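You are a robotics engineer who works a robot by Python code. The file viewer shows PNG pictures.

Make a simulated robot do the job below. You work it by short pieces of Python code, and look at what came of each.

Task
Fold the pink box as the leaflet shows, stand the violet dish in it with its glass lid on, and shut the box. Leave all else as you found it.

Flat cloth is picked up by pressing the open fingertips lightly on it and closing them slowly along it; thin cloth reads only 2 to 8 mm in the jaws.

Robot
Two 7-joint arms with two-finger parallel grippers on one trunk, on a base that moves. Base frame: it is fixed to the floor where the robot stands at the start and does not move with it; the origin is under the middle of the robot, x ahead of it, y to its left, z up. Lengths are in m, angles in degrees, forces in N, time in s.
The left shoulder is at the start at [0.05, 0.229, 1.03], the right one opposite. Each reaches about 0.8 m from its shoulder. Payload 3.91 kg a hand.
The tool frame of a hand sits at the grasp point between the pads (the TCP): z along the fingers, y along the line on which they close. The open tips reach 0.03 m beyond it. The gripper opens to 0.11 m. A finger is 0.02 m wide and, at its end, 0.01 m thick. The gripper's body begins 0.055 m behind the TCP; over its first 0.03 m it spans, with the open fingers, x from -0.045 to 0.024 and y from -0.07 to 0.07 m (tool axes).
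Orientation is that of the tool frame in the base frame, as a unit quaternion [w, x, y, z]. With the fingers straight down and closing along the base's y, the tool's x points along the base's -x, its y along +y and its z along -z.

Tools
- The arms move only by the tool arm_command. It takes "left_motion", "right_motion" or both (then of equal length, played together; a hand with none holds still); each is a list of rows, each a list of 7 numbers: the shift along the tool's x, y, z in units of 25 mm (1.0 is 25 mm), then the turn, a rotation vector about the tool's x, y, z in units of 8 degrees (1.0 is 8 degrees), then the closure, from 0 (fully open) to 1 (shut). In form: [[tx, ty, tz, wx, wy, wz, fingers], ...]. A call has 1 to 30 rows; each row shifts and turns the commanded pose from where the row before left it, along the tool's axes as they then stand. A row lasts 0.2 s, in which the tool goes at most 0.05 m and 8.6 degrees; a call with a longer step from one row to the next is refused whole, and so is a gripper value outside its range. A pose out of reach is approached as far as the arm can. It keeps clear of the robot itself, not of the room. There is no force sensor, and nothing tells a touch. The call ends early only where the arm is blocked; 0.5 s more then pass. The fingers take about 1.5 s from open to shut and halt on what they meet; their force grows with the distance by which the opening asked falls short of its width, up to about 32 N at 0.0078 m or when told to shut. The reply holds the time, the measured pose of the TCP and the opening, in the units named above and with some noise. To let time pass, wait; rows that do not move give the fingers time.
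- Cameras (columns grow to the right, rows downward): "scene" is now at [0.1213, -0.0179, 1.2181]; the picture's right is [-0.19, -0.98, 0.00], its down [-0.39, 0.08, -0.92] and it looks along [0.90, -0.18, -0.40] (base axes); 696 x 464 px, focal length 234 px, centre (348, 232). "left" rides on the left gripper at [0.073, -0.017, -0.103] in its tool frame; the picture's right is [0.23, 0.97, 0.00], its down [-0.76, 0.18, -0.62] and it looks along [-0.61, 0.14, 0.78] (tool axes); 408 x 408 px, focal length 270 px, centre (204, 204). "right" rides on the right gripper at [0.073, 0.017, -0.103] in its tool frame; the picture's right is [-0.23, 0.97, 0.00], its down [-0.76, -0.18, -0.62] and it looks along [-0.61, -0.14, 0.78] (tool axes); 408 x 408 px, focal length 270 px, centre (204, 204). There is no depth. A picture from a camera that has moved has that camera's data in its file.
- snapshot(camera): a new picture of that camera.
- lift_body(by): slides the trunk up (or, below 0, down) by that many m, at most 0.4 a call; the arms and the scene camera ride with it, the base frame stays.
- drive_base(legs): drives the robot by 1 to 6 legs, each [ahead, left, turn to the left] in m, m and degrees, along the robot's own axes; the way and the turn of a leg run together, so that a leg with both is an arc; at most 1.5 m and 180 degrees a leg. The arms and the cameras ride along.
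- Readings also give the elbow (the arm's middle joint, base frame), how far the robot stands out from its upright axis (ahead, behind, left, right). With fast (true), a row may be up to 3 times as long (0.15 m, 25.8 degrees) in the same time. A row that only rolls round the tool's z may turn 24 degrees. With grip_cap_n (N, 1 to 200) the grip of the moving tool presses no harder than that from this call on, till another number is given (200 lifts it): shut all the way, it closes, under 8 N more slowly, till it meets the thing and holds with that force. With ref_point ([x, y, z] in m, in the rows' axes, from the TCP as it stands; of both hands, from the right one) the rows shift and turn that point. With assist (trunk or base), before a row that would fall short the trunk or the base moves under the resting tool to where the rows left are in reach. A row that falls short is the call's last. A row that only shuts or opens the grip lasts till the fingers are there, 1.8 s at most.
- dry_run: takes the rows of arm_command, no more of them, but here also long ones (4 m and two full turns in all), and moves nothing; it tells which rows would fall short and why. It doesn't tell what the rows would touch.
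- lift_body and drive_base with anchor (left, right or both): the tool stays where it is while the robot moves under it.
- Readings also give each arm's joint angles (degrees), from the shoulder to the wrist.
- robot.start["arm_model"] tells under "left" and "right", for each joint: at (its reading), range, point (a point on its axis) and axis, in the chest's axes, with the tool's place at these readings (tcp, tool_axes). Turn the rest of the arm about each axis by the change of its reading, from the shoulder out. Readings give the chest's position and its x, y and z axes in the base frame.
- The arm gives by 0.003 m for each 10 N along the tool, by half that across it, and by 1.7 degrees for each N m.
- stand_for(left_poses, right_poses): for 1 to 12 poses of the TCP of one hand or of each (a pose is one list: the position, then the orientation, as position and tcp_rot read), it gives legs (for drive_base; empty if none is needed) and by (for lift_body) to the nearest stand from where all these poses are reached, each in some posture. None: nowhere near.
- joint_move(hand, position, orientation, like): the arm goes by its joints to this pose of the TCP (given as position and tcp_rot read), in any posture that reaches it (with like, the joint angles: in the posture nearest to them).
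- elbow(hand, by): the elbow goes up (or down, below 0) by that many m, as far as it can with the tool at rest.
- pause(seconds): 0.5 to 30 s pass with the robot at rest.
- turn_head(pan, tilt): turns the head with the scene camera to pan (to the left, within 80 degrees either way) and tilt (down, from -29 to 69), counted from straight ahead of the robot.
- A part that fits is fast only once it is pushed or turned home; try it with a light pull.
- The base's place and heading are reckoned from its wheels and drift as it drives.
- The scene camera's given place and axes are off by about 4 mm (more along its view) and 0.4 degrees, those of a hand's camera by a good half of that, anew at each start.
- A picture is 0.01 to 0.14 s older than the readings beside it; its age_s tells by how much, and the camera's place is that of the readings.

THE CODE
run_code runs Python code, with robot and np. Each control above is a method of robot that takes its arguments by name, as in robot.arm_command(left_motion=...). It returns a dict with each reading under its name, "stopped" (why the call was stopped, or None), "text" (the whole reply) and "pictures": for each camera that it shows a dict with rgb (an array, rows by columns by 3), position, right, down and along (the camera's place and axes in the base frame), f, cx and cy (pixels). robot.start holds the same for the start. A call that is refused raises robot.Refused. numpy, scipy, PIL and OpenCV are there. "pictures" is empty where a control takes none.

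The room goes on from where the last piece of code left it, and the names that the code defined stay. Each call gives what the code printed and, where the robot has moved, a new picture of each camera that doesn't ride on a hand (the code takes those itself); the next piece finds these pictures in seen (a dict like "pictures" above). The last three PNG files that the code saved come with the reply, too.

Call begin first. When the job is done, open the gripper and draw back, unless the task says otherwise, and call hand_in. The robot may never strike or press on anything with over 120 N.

Request:
begin()

```text
The code runs in /workdir/runs/start0.
clock: 0.0
left_position: [0.474, 0.1689, 0.9741]
left_tcp_rot: [0.001, 0.0, 1.0, 0.0]
left_finger_gap: 0.1098
left_joint angles: [89.6, 34.5, -64.6, 92.8, 90.9, -115.2, 58.5]
left_elbow: [0.314, 0.389, 1.0369]
right_position: [0.356, -0.2157, 0.9447]
right_tcp_rot: [0.0, 0.0, 1.0, 0.001]
right_finger_gap: 0.1101
right_joint angles: [79.5, 52.4, -55.6, 123.5, -80.6, 115.2, -108.8]
right_elbow: [0.2505, -0.465, 1.0025]
trunk travel left (down, up): [-0.25, 0.253]
robot x, y, heading: [0.0014, 0.001, 0.2]
stands out: [0.522, 0.295, 0.462, 0.534]
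chest position: [0.0001, -0.0005, 1.0306]
chest axes: [[1.0, 0.0, 0.0], [0.0, 1.0, 0.0], [0.0, 0.0, 1.0]]
head pan, tilt: [-11.0, 23.3]
at 0 s; pictures: scene
```

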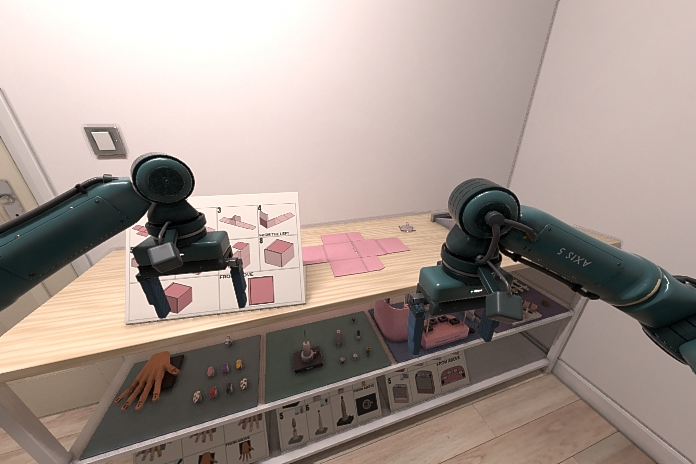

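```python
import numpy as np, json
from PIL import Image
print(robot.start.keys())
print(robot.start['arm_model'])
for k,v in robot.start['pictures'].items():
    print(k,{a:b for a,b in v.items() if a!='rgb'})
def save(p,name,s=2,crop=None):
    im=Image.fromarray(p['rgb'].astype(np.uint8))
    if crop: im=im.crop(crop)
    im=im.resize((int(im.width*s),int(im.height*s)),Image.LANCZOS)
    im.save(name)
r=robot.snapshot(camera='scene'); save(r['pictures']['scene'],'s.png',2)
r=robot.snapshot(camera='left'); save(r['pictures']['left'],'l.png',2)
r=robot.snapshot(camera='right'); save(r['pictures']['right'],'r.png',2)
print(r['text'])
```

```text
dict_keys(['stopped', 'text', 'clock', 'left_position', 'left_tcp_rot', 'left_finger_gap', 'left_joint angles', 'left_elbow', 'right_position', 'right_tcp_rot', 'right_finger_gap', 'right_joint angles', 'right_elbow', 'trunk travel left (down, up)', 'robot x, y, heading', 'stands out', 'chest position', 'chest axes', 'head pan, tilt', 'pictures', 'arm_model'])
{'left': {'at': [89.57, 34.46, -64.58, 92.83, 90.94, -115.17, 58.5], 'range': [[-66.0, 170.0], [-23.0, 147.0], [-147.0, 147.0], [2.0, 144.0], [-164.0, 164.0], [-115.0, 115.0], [-172.0, 172.0]], 'point': [[0.05, 0.1646, 0.0], [0.05, 0.229, 0.0], [0.1267, 0.2816, -0.0006], [0.3159, 0.3895, 0.0066], [0.3782, 0.326, 0.0477], [0.4747, 0.1686, 0.1345], [0.4747, 0.1686, 0.0795]], 'axis': [[0.0, -1.0, 0.0], [0.0075, 0.0, 1.0], [-0.8245, -0.5659, 0.0062], [0.2361, -0.354, -0.905], [-0.473, 0.7717, -0.4252], [-0.8526, -0.5225, 0.0001], [0.0001, 0.0, 1.0]], 'slides': [False, False, False, False, False, False, False], 'tcp': [0.4747, 0.1686, -0.0555], 'tool_axes': [[-1.0, -0.0001, 0.0001], [-0.0001, 1.0, 0.0], [-0.0001, 0.0, -1.0]]}, 'right': {'at': [79.5, 52.42, -55.61, 123.47, -80.62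, 115.16, -108.81], 'range': [[-66.0, 170.0], [-23.0, 147.0], [-147.0, 147.0], [2.0, 144.0], [-164.0, 164.0], [-115.0, 115.0], [-172.0, 172.0]], 'point': [[0.05, -0.1646, 0.0], [0.05, -0.229, 0.0], [0.1058, -0.3027, -0.0103], [0.2508, -0.4646, -0.0257], [0.297, -0.39, 0.018], [0.3565, -0.2152, 0.1048], [0.3565, -0.2152, 0.0498]], 'axis': [[0.0, -1.0, 0.0], [-0.1823, 0.0, -0.9832], [0.5996, -0.7925, -0.1112], [-0.2897, -0.3444, 0.893], [0.2917, 0.8569, 0.4251], [-0.9466, 0.3223, -0.0002], [0.0001, -0.0001, -1.0]], 'slides': [False, False, False, False, False, False, False], 'tcp': [0.3566, -0.2153, -0.0852], 'tool_axes': [[-1.0, -0.0002, -0.0001], [-0.0002, 1.0, -0.0001], [0.0001, -0.0001, -1.0]]}}
scene {'position': array([ 0.1213, -0.0179,  1.2181]), 'right': array([-0.1909, -0.9816,  0.    ]), 'down': array([-0.3887,  0.0756, -0.9183]), 'along': array([ 0.9014, -0.1753, -0.396 ]), 'f': 233.5, 'cx': 348.0, 'cy': 232.0, 'age_s': 0.024}
right {'position': array([ 0.2843, -0.1973,  1.0482]), 'right': array([2.260e-01, 9.741e-01, 1.000e-04]), 'down': array([ 0.7623, -0.177 ,  0.6225]), 'along': array([ 0.6064, -0.1407, -0.7825]), 'f': 270.1, 'cx': 204.0, 'cy': 204.0, 'age_s': 0.035}
left {'position': array([0.4016, 0.1525, 1.0774]), 'right': array([-2.267e-01,  9.739e-01, -5.000e-04]), 'down': array([0.7619, 0.1775, 0.6229]), 'along': array([ 0.6068,  0.1408, -0.7822]), 'f': 270.1, 'cx': 204.0, 'cy': 204.0, 'age_s': 0.043}
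taken
at 0 s; pictures: s.png, l.png, r.png
```

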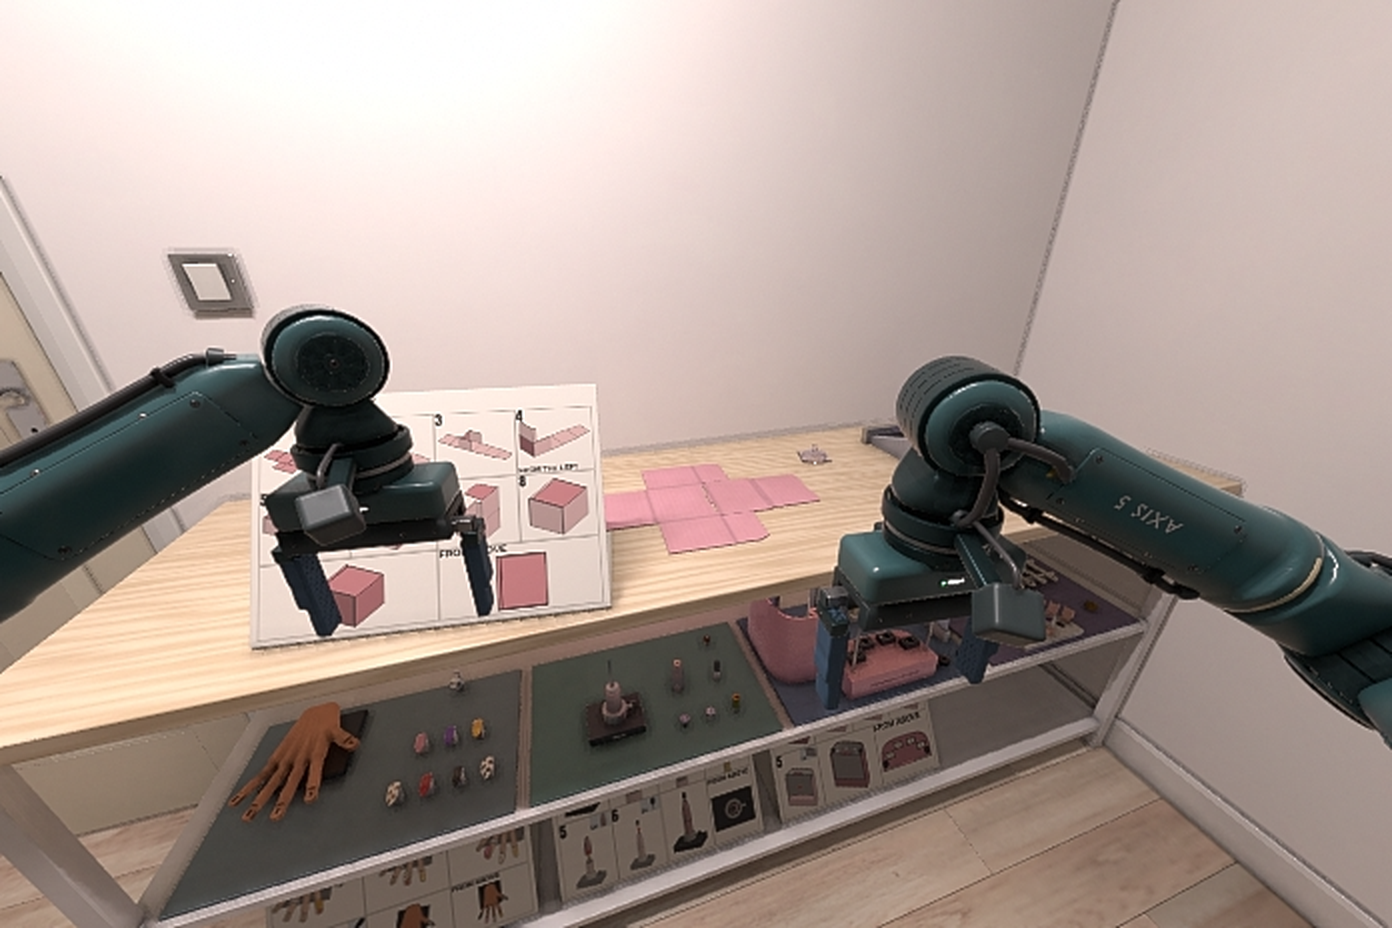

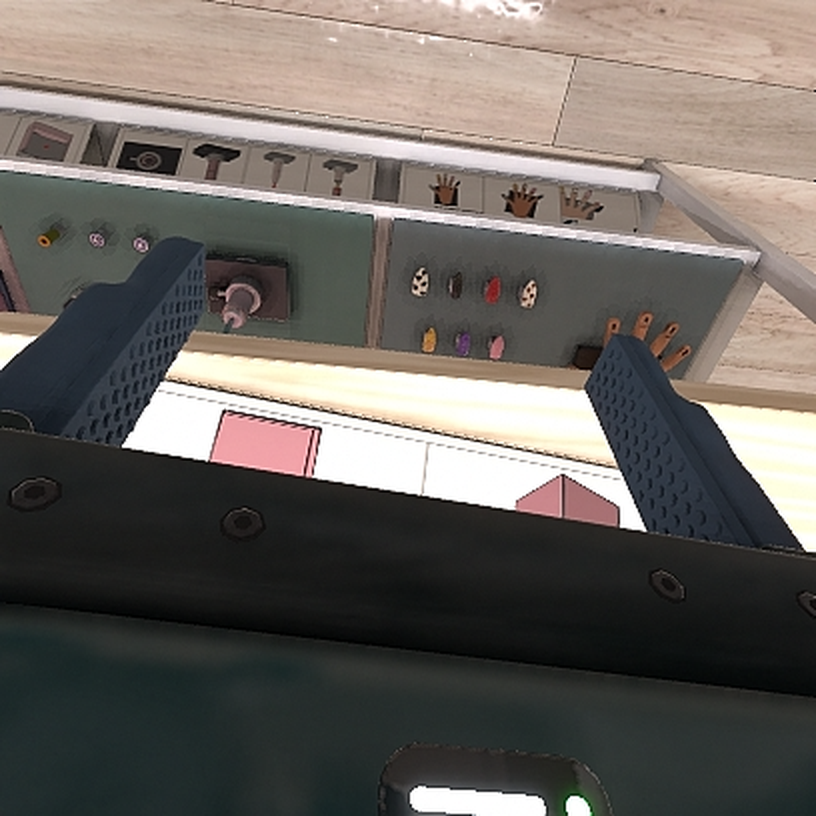

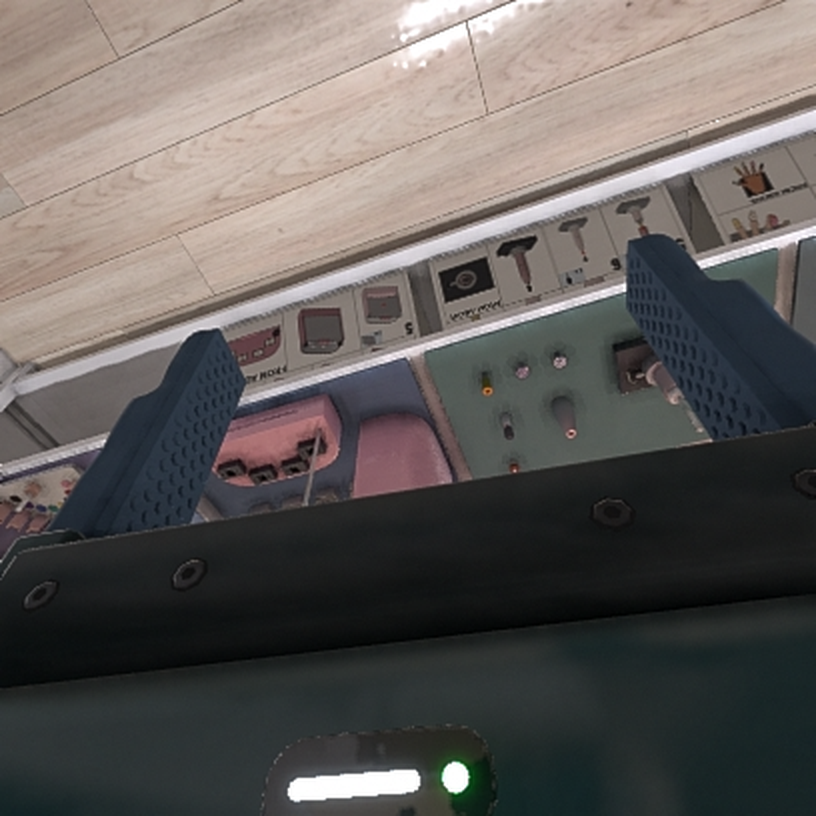

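```python
from scipy.spatial.transform import Rotation as Rot, Slerp
import cv2
S={}
def upd(r):
    for k,v in r.items():
        if k not in('pictures','text'): S[k]=v
    return r
upd(robot.start)
def q2R(q): return Rot.from_quat([q[1],q[2],q[3],q[0]]).as_matrix()
def R2q(R):
    q=Rot.from_matrix(R).as_quat(); return [float(q[3]),float(q[0]),float(q[1]),float(q[2])]
def pose(h): return np.array(S[h+'_position'],float), q2R(S[h+'_tcp_rot'])
G={'left':0.0,'right':0.0}
CMD={}
def rows_between(p0,R0,p1,R1,g,step=0.03,ang=7.0,n=None):
    rv=Rot.from_matrix(R0.T@R1).as_rotvec()
    if n is None:
        n=int(max(1,np.ceil(np.linalg.norm(p1-p0)/step),np.ceil(np.degrees(np.linalg.norm(rv))/ang)))
    rows=[];R=R0.copy()
    dR=Rot.from_rotvec(rv/n).as_matrix()
    for i in range(n):
        t=R.T@((p1-p0)/n)/0.025
        w=np.degrees(rv/n)/8
        rows.append([float(x) for x in (*t,*w,g)])
        R=R@dR
    return rows
def status():
    for h in('left','right'):
        p,R=pose(h)
        print(h,np.round(p,4),'z',np.round(R[:,2],3),'y',np.round(R[:,1],3),'gap',S[h+'_finger_gap'],'j',S[h+'_joint angles'])
    print('base',S['robot x, y, heading'],'chest',S['chest position'],'t',S['clock'])
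def path_rows(h,wps,g=None,step=0.03,ang=7.0,start=None):
    p,R=start if start is not None else pose(h)
    if g is None: g=G[h]
    rows=[]
    for (p1,R1) in wps:
        p1=np.array(p1,float)
        if R1 is None: R1=R
        rows+=rows_between(p,R,p1,R1,g,step,ang)
        p,R=p1,R1
    return rows
def run_rows(h,rows,**kw):
    r=None
    for i in range(0,len(rows),30):
        r=upd(robot.arm_command(**{h+'_motion':rows[i:i+30]},**kw))
        if r['stopped']:
            print('STOPPED',r['stopped']); break
    return r
def go(h,p,R=None,g=None,step=0.03,ang=7.0,**kw):
    if g is not None: G[h]=g
    return run_rows(h,path_rows(h,[(p,R)],G[h],step,ang),**kw)
def gop(h,wps,g=None,step=0.03,ang=7.0,**kw):
    if g is not None: G[h]=g
    return run_rows(h,path_rows(h,wps,G[h],step,ang),**kw)
def dry(h,wps,start=None):
    rows=path_rows(h,wps,G[h],0.05,8.5)
    if len(rows)>30:
        rows=path_rows(h,wps,G[h],0.15,25)
    r=robot.dry_run(**{h+'_motion':rows}); return r['text']
def grip(h,g,**kw):
    G[h]=g
    return upd(robot.arm_command(**{h+'_motion':[[0,0,0,0,0,0,g]]},**kw))
def snap(c,name=None,s=2,crop=None):
    r=robot.snapshot(camera=c); p=r['pictures'][c]
    if name: save(p,name,s,crop)
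    return p
def ray(p,u,v):
    d=p['along']+p['right']*(u-p['cx'])/p['f']+p['down']*(v-p['cy'])/p['f']
    return np.array(p['position']),d/np.linalg.norm(d)
def onz(p,u,v,z):
    o,d=ray(p,u,v); return o+d*(z-o[2])/d[2]
def proj(p,X):
    d=np.array(X,float)-p['position']
    z=d@p['along']
    return np.array([p['cx']+p['f']*(d@p['right'])/z,p['cy']+p['f']*(d@p['down'])/z])
def tri(obs):
    A=np.zeros((3,3));b=np.zeros(3)
    for (p,u,v) in obs:
        o,d=ray(p,u,v);M=np.eye(3)-np.outer(d,d);A+=M;b+=M@o
    X=np.linalg.solve(A,b)
    return X,[np.round(proj(p,X)-np.array([u,v]),1) for p,u,v in obs]
def mkR(z,y):
    z=np.array(z,float);z/=np.linalg.norm(z);y=np.array(y,float);y=y-z*(y@z);y/=np.linalg.norm(y)
    return np.column_stack([np.cross(y,z),y,z])
RD=mkR([0,0,-1],[0,1,0])
P0=robot.start['pictures']['scene']
print(dry('left',[([0.33,0.42,0.98],RD)]))
print(dry('right',[([0.28,-0.42,0.96],RD)]))
go('left',[0.33,0.42,0.98],RD)
go('right',[0.28,-0.42,0.96],RD)
status()
P1=snap('scene','s.png',4,(100,170,450,340))
```

```text
every row is in reach
every row is in reach
left [0.3311 0.4211 0.9815] z [ 0.002  0.    -1.   ] y [0. 1. 0.] gap 0.1098 j [101.9, 86.3, -74.4, 113.1, 102.3, -114.8, 29.7]
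right [ 0.2826 -0.4196  0.9623] z [-0.     0.002 -1.   ] y [-0.002  1.     0.002] gap 0.1101 j [73.4, 98.3, -49.0, 123.3, -73.9, 109.0, -151.5]
base [0.0014, 0.001, 0.2] chest [-0.0008, 0.0005, 1.0284] t 4.9
at 5 s; pictures: scene, s.png
```

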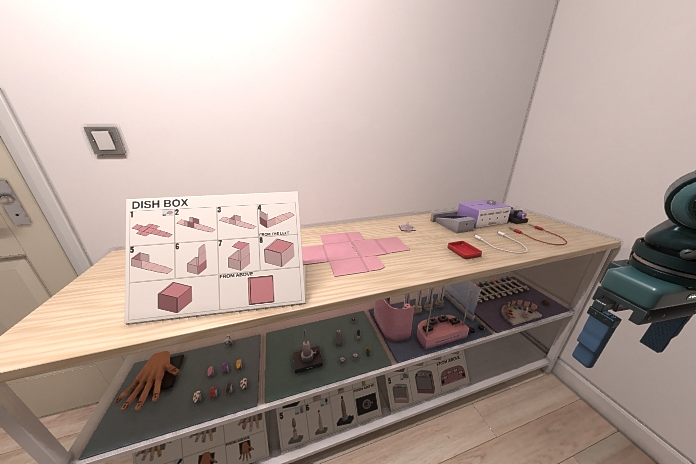

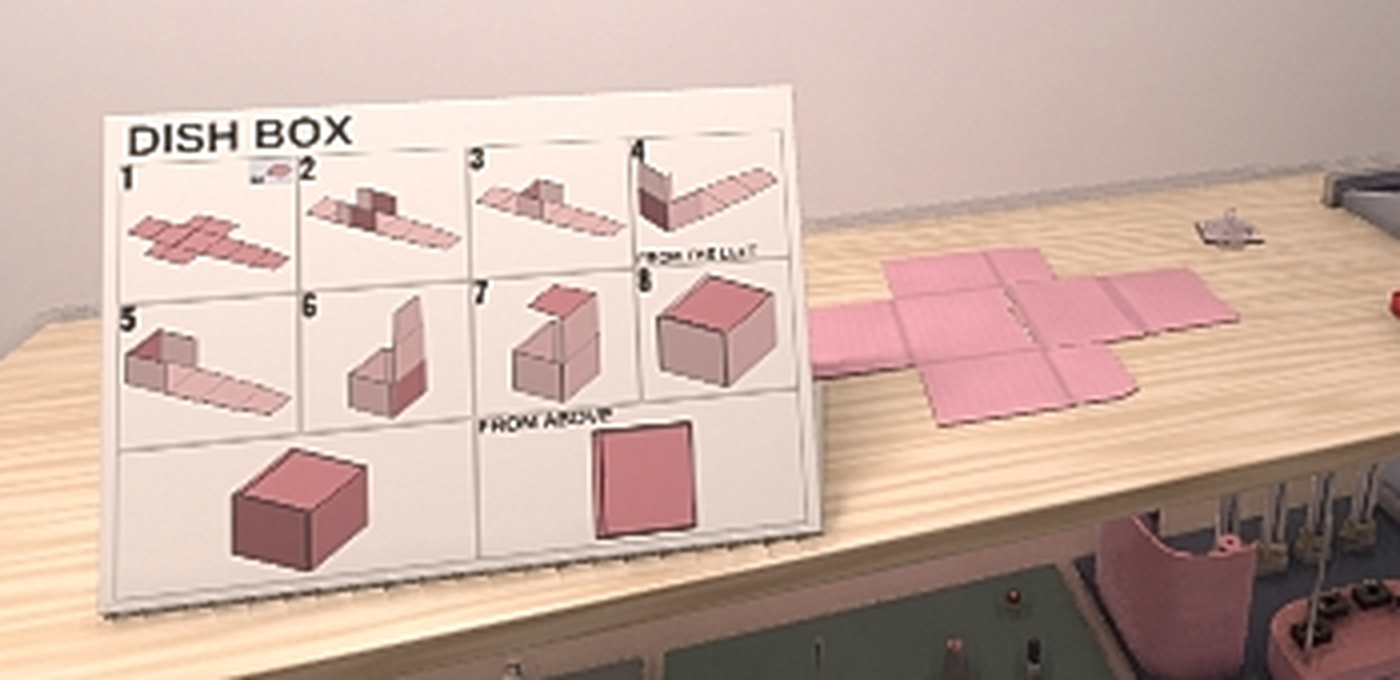

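```python
upd(robot.lift_body(by=0.22))
upd(robot.turn_head(pan=-5,tilt=35))
P2=snap('scene','s.png',2)
save(P1,'s1.png',2)
status()
print({a:b for a,b in P2.items() if a!='rgb'})
```

```text
left [0.3318 0.4203 1.2018] z [ 0.002  0.    -1.   ] y [0. 1. 0.] gap 0.1098 j [105.0, 86.5, -78.0, 113.3, 102.3, -114.2, 29.6]
right [ 0.2817 -0.42    1.1822] z [ 0.     0.002 -1.   ] y [0.    1.    0.002] gap 0.1101 j [76.5, 98.0, -52.1, 123.5, -74.3, 109.1, -151.3]
base [0.0014, 0.001, 0.2] chest [-0.0004, 0.0002, 1.2505] t 9.1
{'position': array([ 0.1181, -0.0079,  1.4201]), 'right': array([-0.0888, -0.9961,  0.    ]), 'down': array([-0.57  ,  0.0508, -0.8201]), 'along': array([ 0.8169, -0.0728, -0.5722]), 'f': 233.5, 'cx': 348.0, 'cy': 232.0, 'age_s': 0.054}
at 9 s; pictures: scene, s.png, s1.png
```

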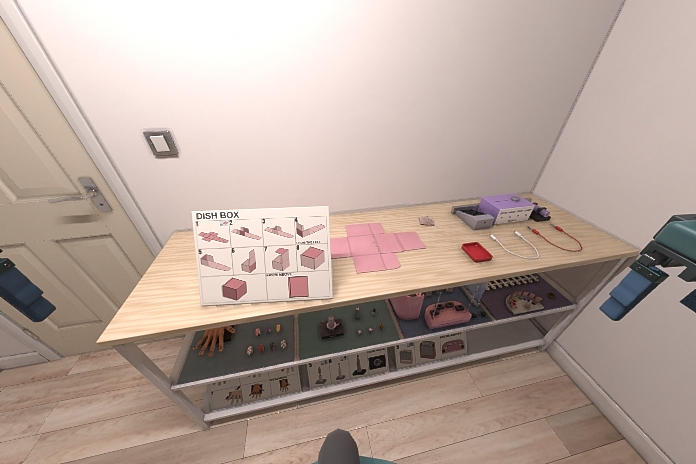

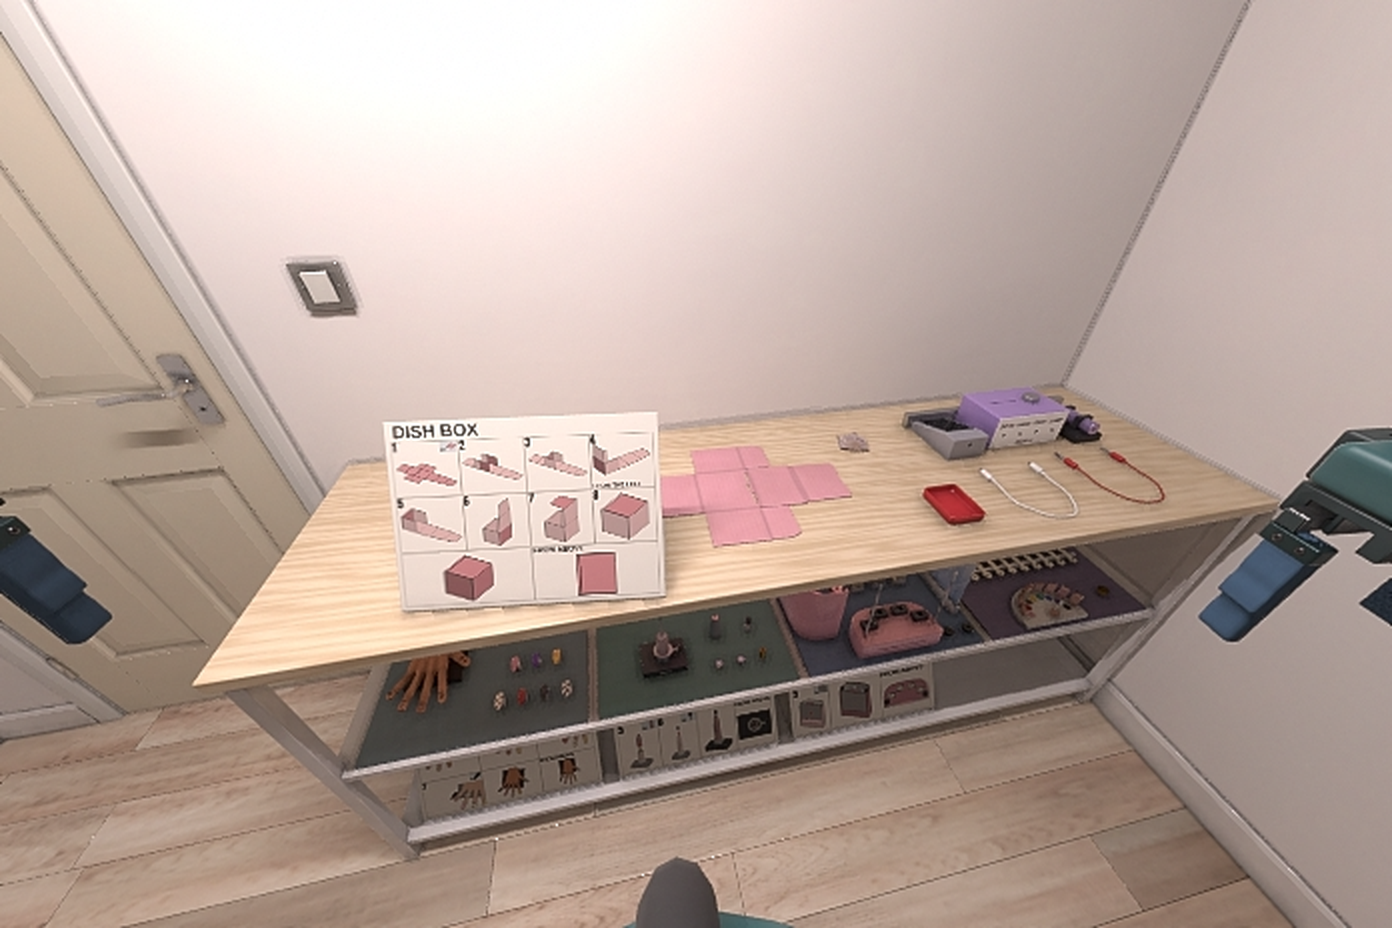

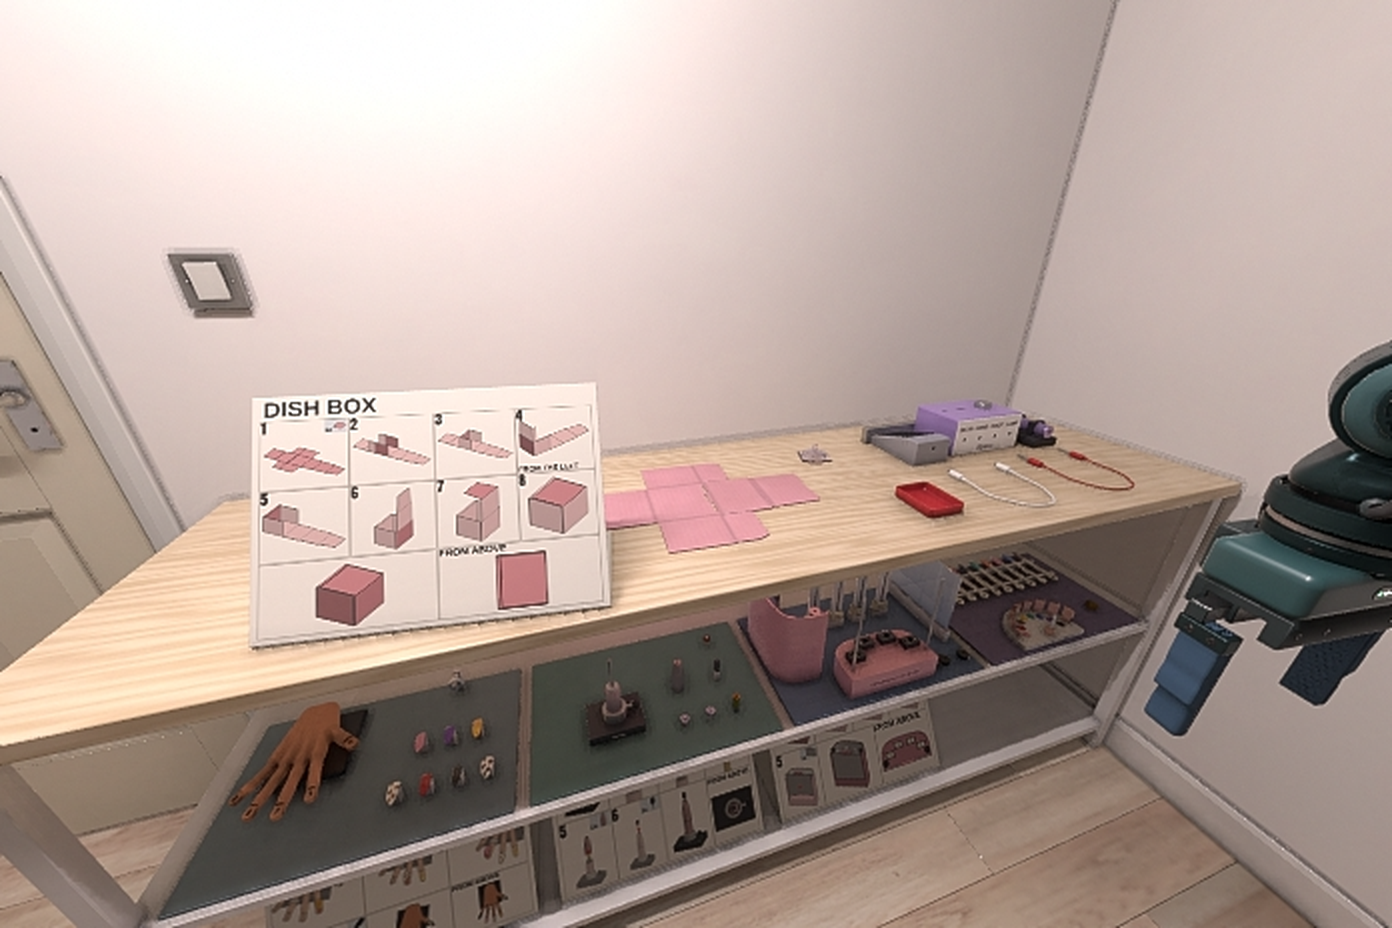

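```python
pts={'leafTL':((251,397),(384,422)),'leafTR':((597,382),(658,412)),'leafBL':((251,645),(402,610)),'leafBR':((611,607),(666,597)),
'blank_front_left':((668,552),(713,546)),'blank_far_left':((641,470),(691,451)),'blank_right_front':((820,499),(851,495)),'lid':((814,455),(853,442)),
'table_FR':((1243,483),(1280,496)),'table_BL':((220,502),(347,463))}
for k,(a,b) in pts.items():
    X,e=tri([(P1,a[0]/2,a[1]/2),(P2,b[0]/2,b[1]/2)]);print(k,np.round(X,3),e)
```

```text
leafTL [0.78  0.414 1.064] [array([ 0.8, -0.1]), array([-0.6,  0.2])]
leafTR [ 0.774 -0.006  1.065] [array([ 0.1, -0. ]), array([-0.1, -0. ])]
leafBL [0.638 0.419 0.8  ] [array([ 0.1, -0.1]), array([-0.1,  0. ])]
leafBR [ 0.631 -0.002  0.794] [array([ 0.4, -0.1]), array([-0.3,  0. ])]
blank_front_left [ 0.737 -0.094  0.799] [array([ 0.3, -0. ]), array([-0.3, -0. ])]
blank_far_left [ 1.058 -0.079  0.8  ] [array([ 0.2, -0. ]), array([-0.2, -0. ])]
blank_right_front [ 0.865 -0.407  0.796] [array([-0.1, -0. ]), array([0.1, 0. ])]
lid [ 1.056 -0.48   0.805] [array([0.1, 0. ]), array([-0.1, -0. ])]
table_FR [ 0.794 -1.352  0.779] [array([-1.5, -0.4]), array([1.5, 0.6])]
table_BL [1.101 0.743 0.784] [array([ 1.2, -0.4]), array([-0.9,  0.3])]
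at 9 s; pictures: none, as the robot has not moved
```

```python
CAM={'left':dict(pos=np.array([0.073,-0.017,-0.103]),right=np.array([0.227,0.974,0]),down=np.array([-0.762,0.1775,-0.623]),along=np.array([-0.607,0.141,0.782])),
'right':dict(pos=np.array([0.073,0.017,-0.103]),right=np.array([-0.227,0.974,0]),down=np.array([-0.762,-0.1775,-0.623]),along=np.array([-0.607,-0.141,0.782]))}
def view_pose(h,target,R,dist,u=204,v=95):
    c=CAM[h]; d=c['along']+c['right']*(u-204)/270+c['down']*(v-204)/270; d/=np.linalg.norm(d)
    return np.array(target)-R@(c['pos']+d*dist)
def leaf(a,b): # a: 0 left..1 right ; b: 0 top..1 bottom
    TL=np.array([0.78,0.416,1.064]);TR=np.array([0.774,-0.005,1.064]);BL=np.array([0.638,0.418,0.797]);BR=np.array([0.631,-0.003,0.797])
    return (1-b)*((1-a)*TL+a*TR)+b*((1-a)*BL+a*BR)
for uv in[(195,686),(700,612),(1280,496),(347,463),(1062,387)]:
    print(np.round(onz(P2,uv[0]/2,uv[1]/2,0.797),3))
a=np.radians(48)
RL=mkR([np.cos(a),0,-np.sin(a)],[0,1,0])
tp=view_pose('left',leaf(0.25,0.25),RL,0.22)
n=np.array([-0.883,0,0.47])
print(tp,(tp-leaf(0,0))@n)
print(dry('left',[(tp,RL)]))
```

```text
[0.533 0.653 0.797]
[ 0.594 -0.057  0.797]
[ 0.779 -1.312  0.797]
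[1.084 0.726 0.797]
[ 1.318 -1.237  0.797]
[0.67960952 0.31410143 1.08539005] 0.09869812016178874
every row is in reach
at 9 s; pictures: scene
```

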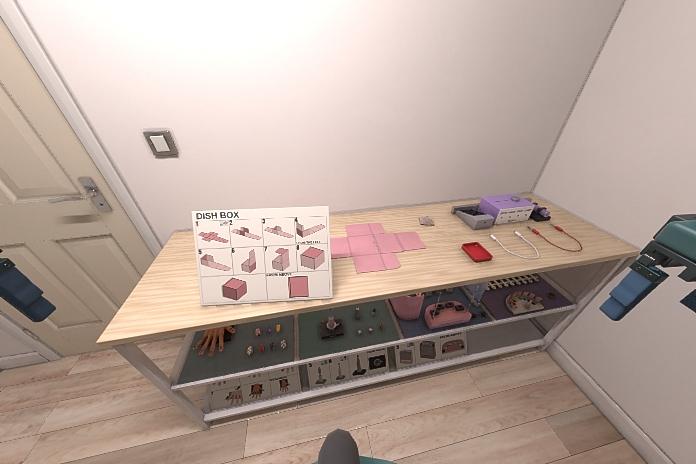

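```python
go('left',tp,RL)
status()
def rectify(p,name,a0=0,a1=1,b0=0,b1=1,W=1400):
    H=int(W*(b1-b0)*0.303/((a1-a0)*0.421))
    src=np.float32([proj(p,leaf(a,b)) for a,b in[(a0,b0),(a1,b0),(a1,b1),(a0,b1)]])
    M=cv2.getPerspectiveTransform(src,np.float32([[0,0],[W,0],[W,H],[0,H]]))
    im=cv2.warpPerspective(p['rgb'].astype(np.uint8),M,(W,H),flags=cv2.INTER_CUBIC)
    Image.fromarray(im).save(name)
p=snap('left','l.png',2)
rectify(p,'rect.png',0,0.6,0,0.7)
```

```text
left [0.6796 0.3106 1.0845] z [ 0.664  0.004 -0.748] y [-0.001  1.     0.004] gap 0.1098 j [84.9, 45.8, -86.1, 74.4, 63.4, -53.7, 36.1]
right [ 0.2834 -0.421   1.1819] z [ 0.     0.002 -1.   ] y [0.    1.    0.002] gap 0.1101 j [76.7, 98.0, -52.4, 123.5, -74.4, 109.1, -151.3]
base [0.0014, 0.001, 0.2] chest [-0.0004, 0.0002, 1.251] t 12.2
at 12 s; pictures: scene, l.png, rect.png
```

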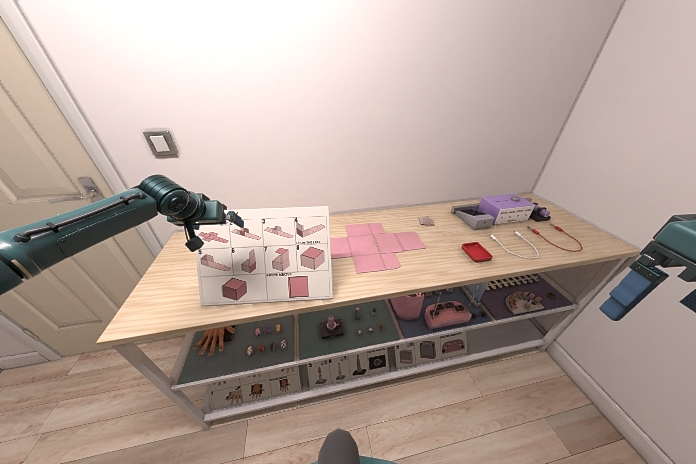

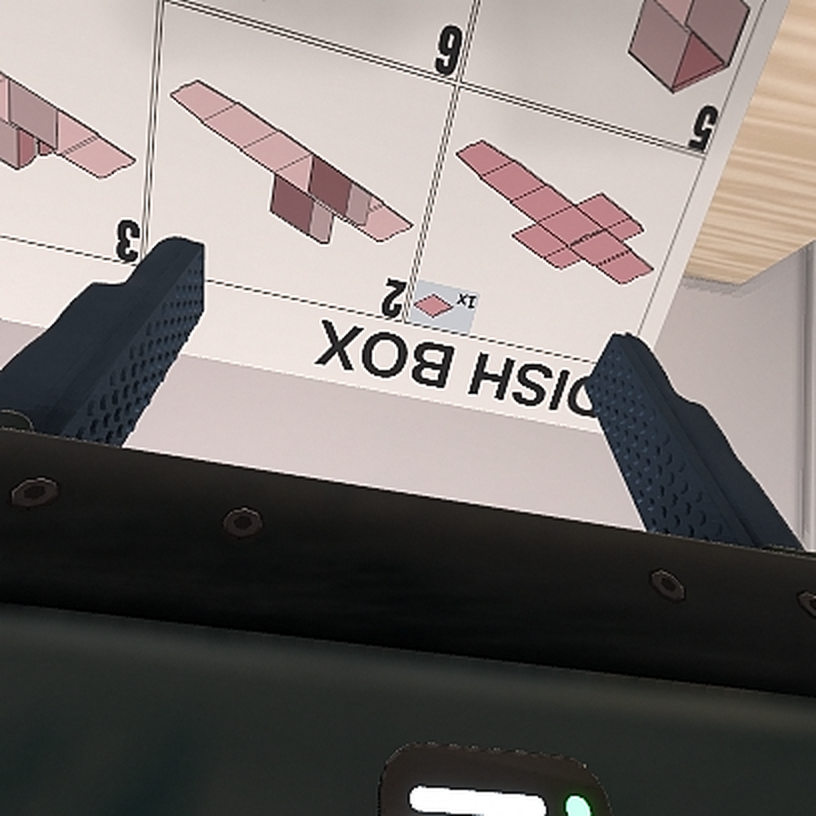

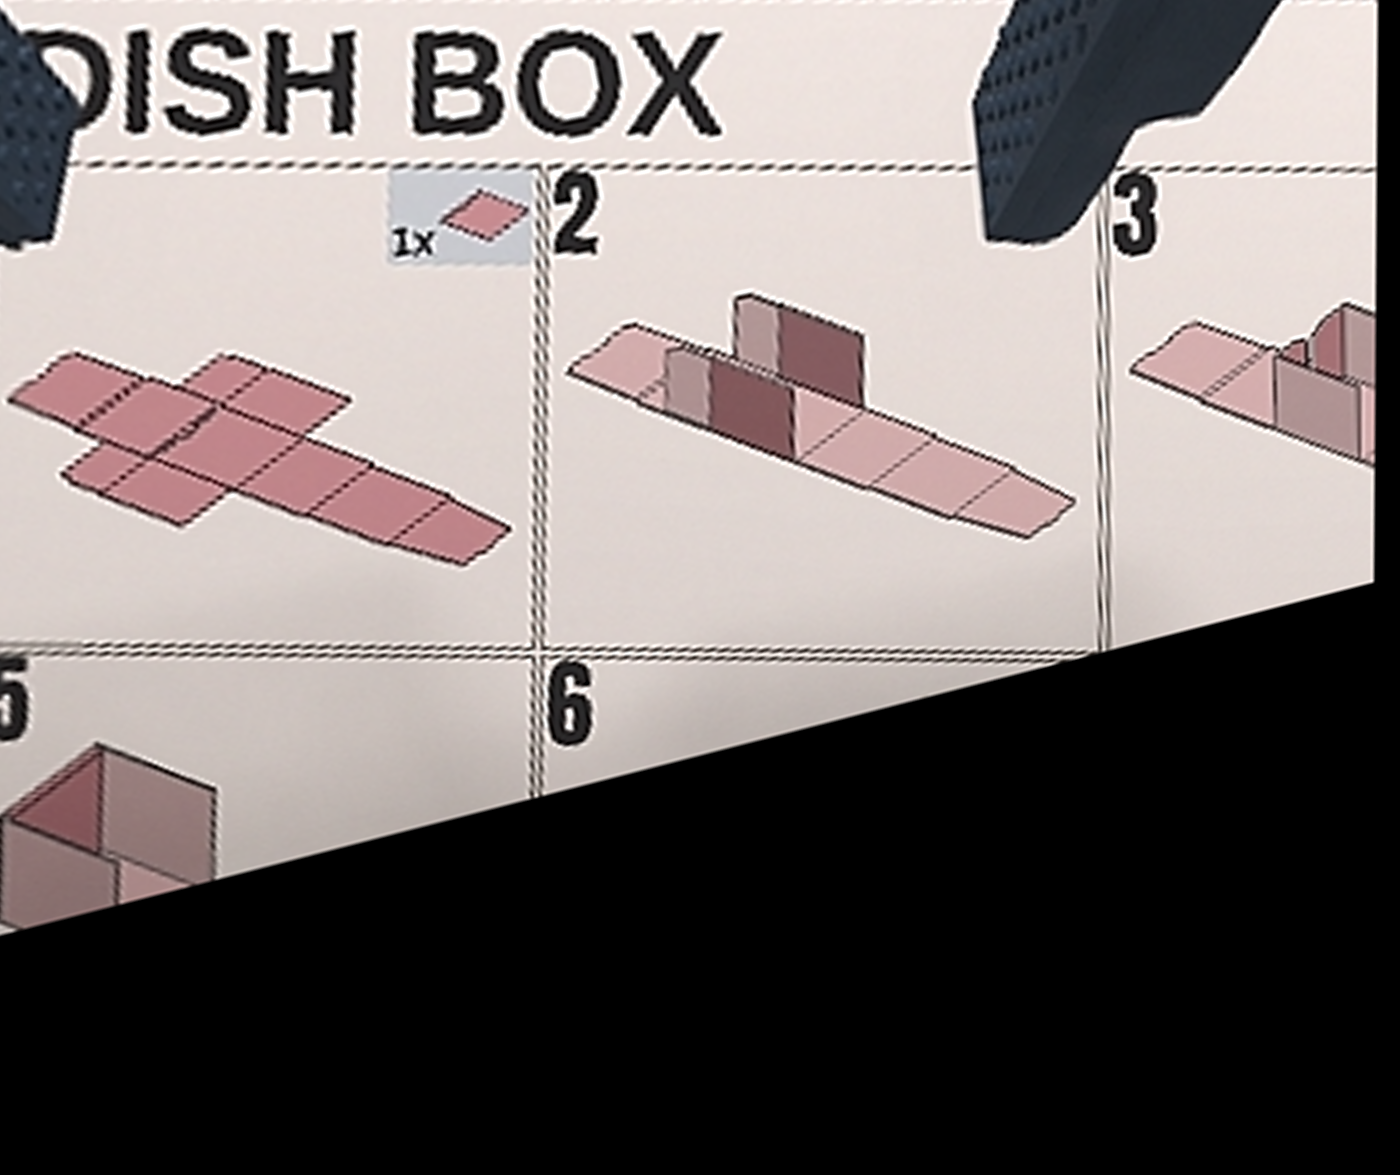

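```python
LP={}
for nm,(a_,b_),(a0,a1,b0,b1) in[('A',(0.75,0.27),(0.48,1.02,0.05,0.45)),('B',(0.75,0.53),(0.48,1.02,0.36,0.72)),('C',(0.25,0.53),(-0.02,0.52,0.36,0.72))]:
    tp=view_pose('left',leaf(a_,b_),RL,0.205)
    go('left',tp,RL)
    p=snap('left');LP[nm]=p
    rectify(p,'rect%s.png'%nm,a0,a1,b0,b1)
status()
```

```text
left [0.6523 0.3141 0.9989] z [ 0.675 -0.005 -0.738] y [ 0.005  1.    -0.002] gap 0.1098 j [78.6, 49.1, -92.7, 79.7, 54.1, -43.6, 47.2]
right [ 0.2834 -0.4213  1.1819] z [ 0.     0.002 -1.   ] y [0.    1.    0.002] gap 0.1101 j [75.9, 98.1, -51.5, 123.5, -74.2, 109.0, -151.3]
base [0.0014, 0.001, 0.2] chest [-0.0003, -0.0, 1.2503] t 16.9
at 17 s; pictures: scene, rectA.png, rectB.png, rectC.png
```

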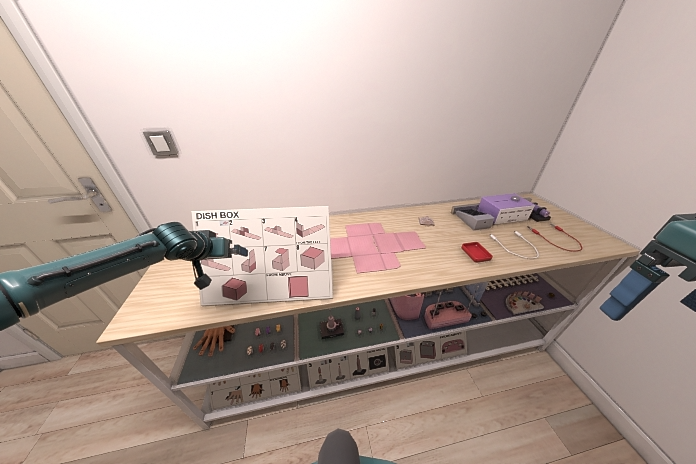

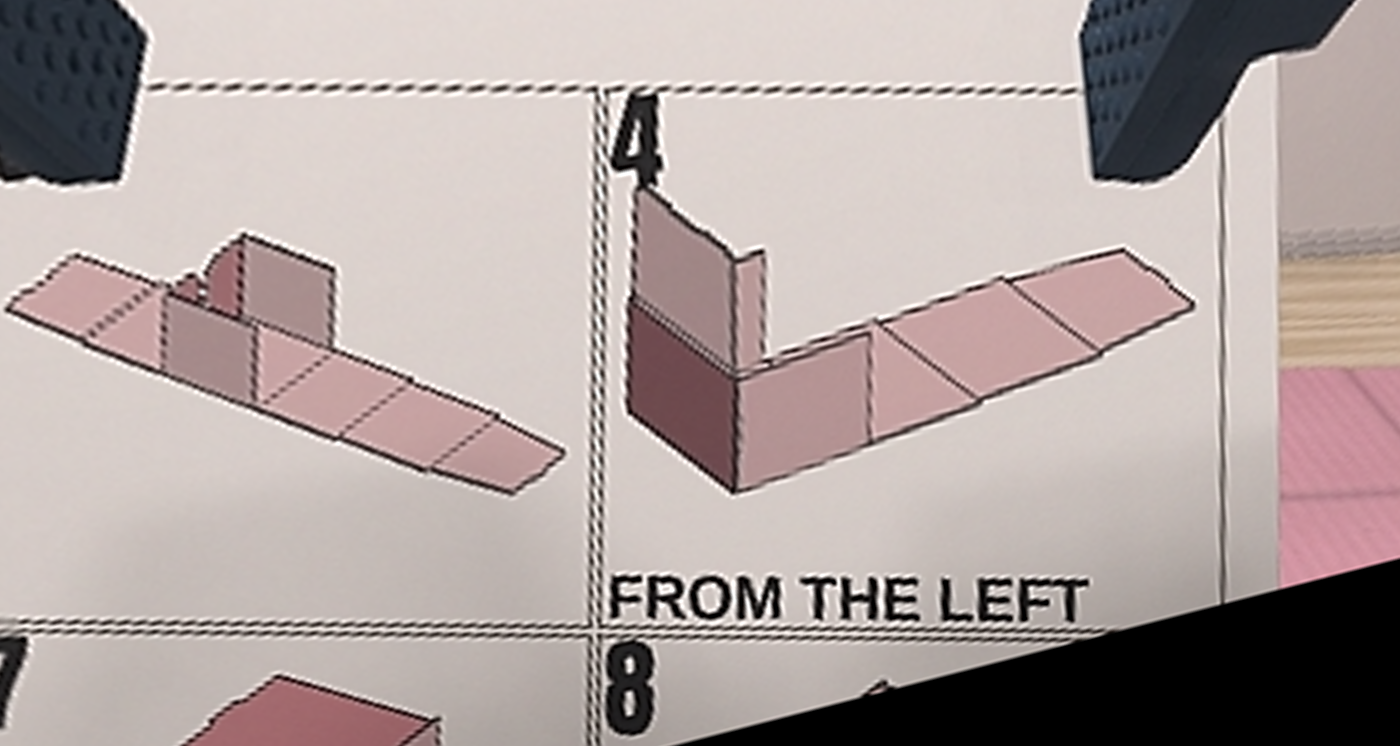

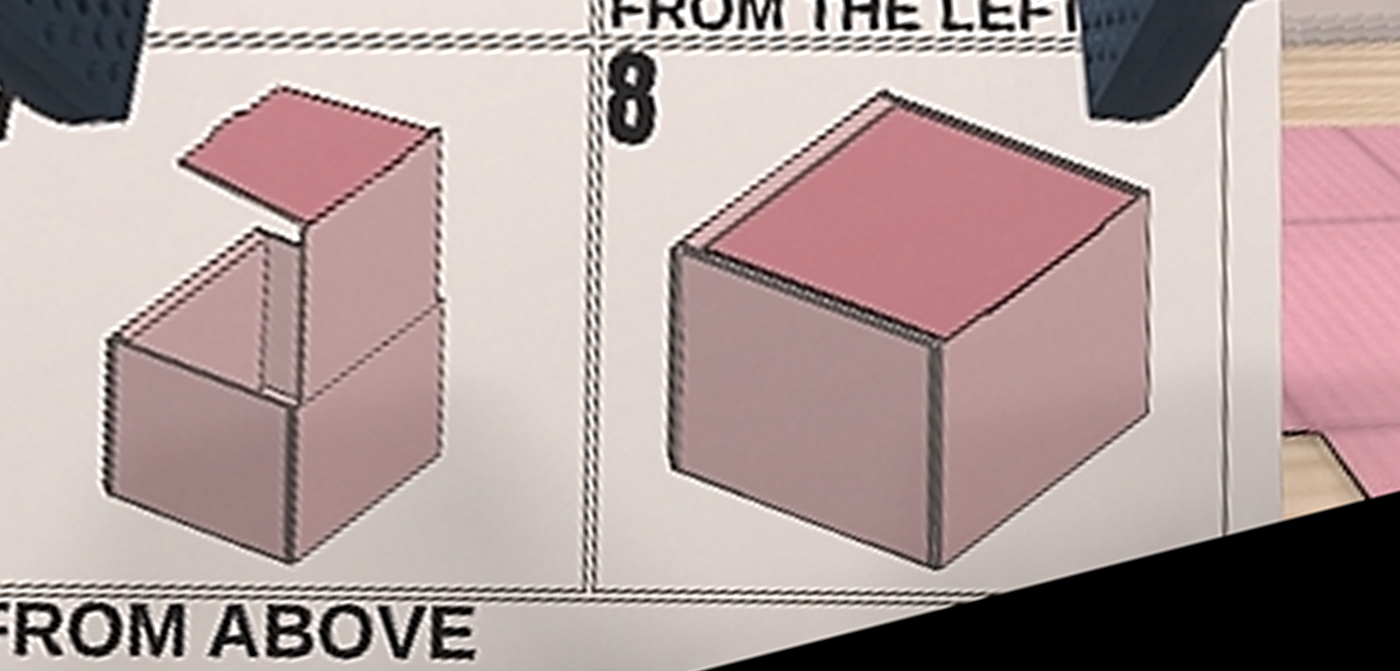

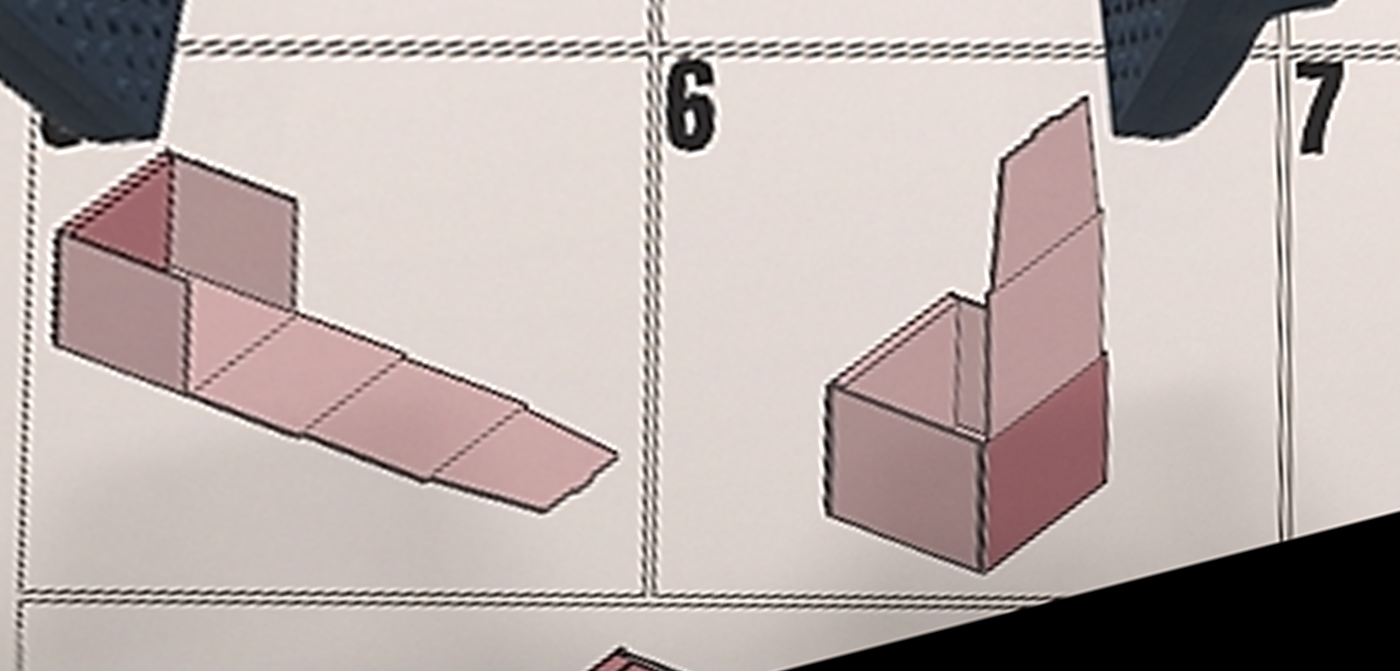

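```python
for nm,(a_,b_),(a0,a1,b0,b1) in[('A',(0.25,0.82),(-0.02,0.52,0.64,1.02)),('B',(0.75,0.82),(0.48,1.02,0.64,1.02))]:
    tp=view_pose('left',leaf(a_,b_),RL,0.215)
    go('left',tp,RL)
    p=snap('left');LP[nm+'2']=p
    rectify(p,'rect%s.png'%nm,a0,a1,b0,b1)
gop('left',[([0.5,0.12,1.05],RL),([0.5,0.15,1.2],RL)])
status()
```

```text
left [0.502  0.152  1.2024] z [ 0.667 -0.    -0.745] y [-0.003  1.    -0.003] gap 0.1098 j [93.7, 43.8, -75.8, 118.5, 60.2, -91.0, 71.2]
right [ 0.2835 -0.421   1.1819] z [ 0.     0.002 -1.   ] y [0.    1.    0.002] gap 0.1101 j [76.4, 98.1, -52.2, 123.6, -74.4, 108.9, -151.3]
base [0.0014, 0.001, 0.2] chest [0.0013, 0.0006, 1.252] t 22.8
at 23 s; pictures: scene, rectA.png, rectB.png
```

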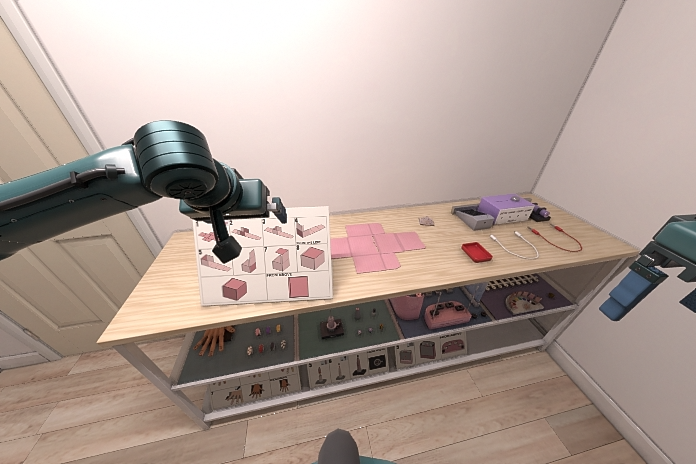

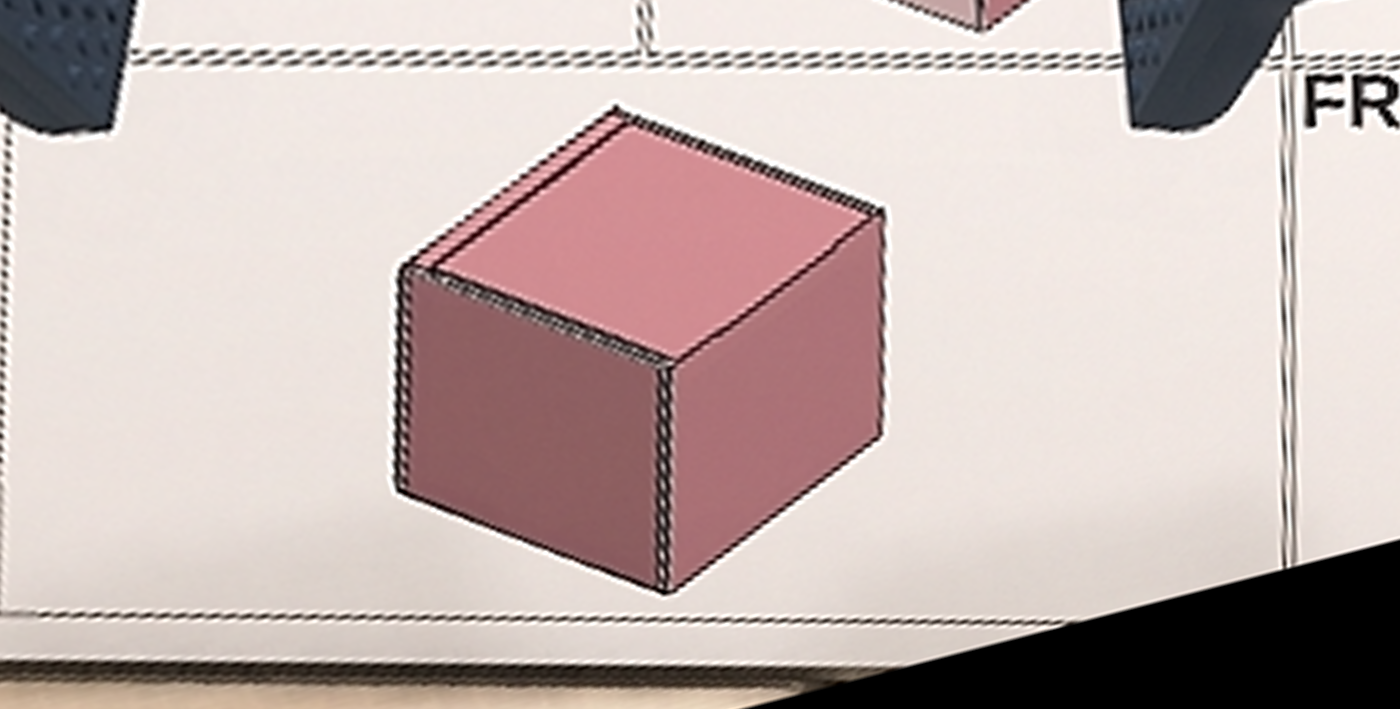

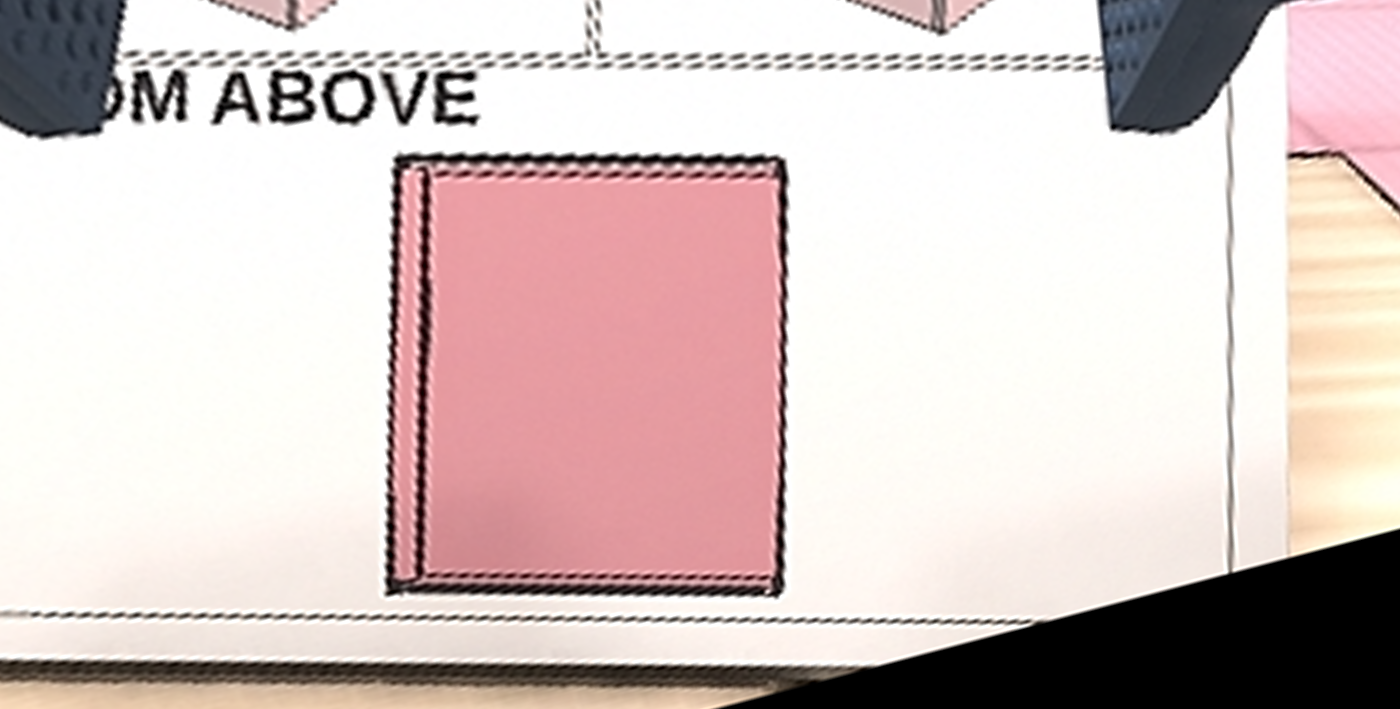

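```python
go('left',[0.30,0.33,1.18],RD)
go('right',[0.30,-0.33,1.18],RD)
status(); print(S['stands out'])
upd(robot.turn_head(pan=0,tilt=69))
snap('scene','s.png',1.5)
```

```text
left [0.3026 0.3296 1.1798] z [ 0.006  0.002 -1.   ] y [0.004 1.    0.002] gap 0.1098 j [90.9, 82.2, -64.5, 129.9, 107.4, -109.9, 50.5]
right [ 0.2976 -0.3278  1.1792] z [ 0.    -0.006 -1.   ] y [ 0.     1.    -0.006] gap 0.1101 j [76.8, 81.3, -49.0, 130.7, -72.6, 112.4, -127.9]
base [0.0014, 0.001, 0.2] chest [0.0011, 0.0006, 1.252] t 26.5
[0.349, 0.295, 0.598, 0.599]
at 28 s; pictures: scene, s.png
```

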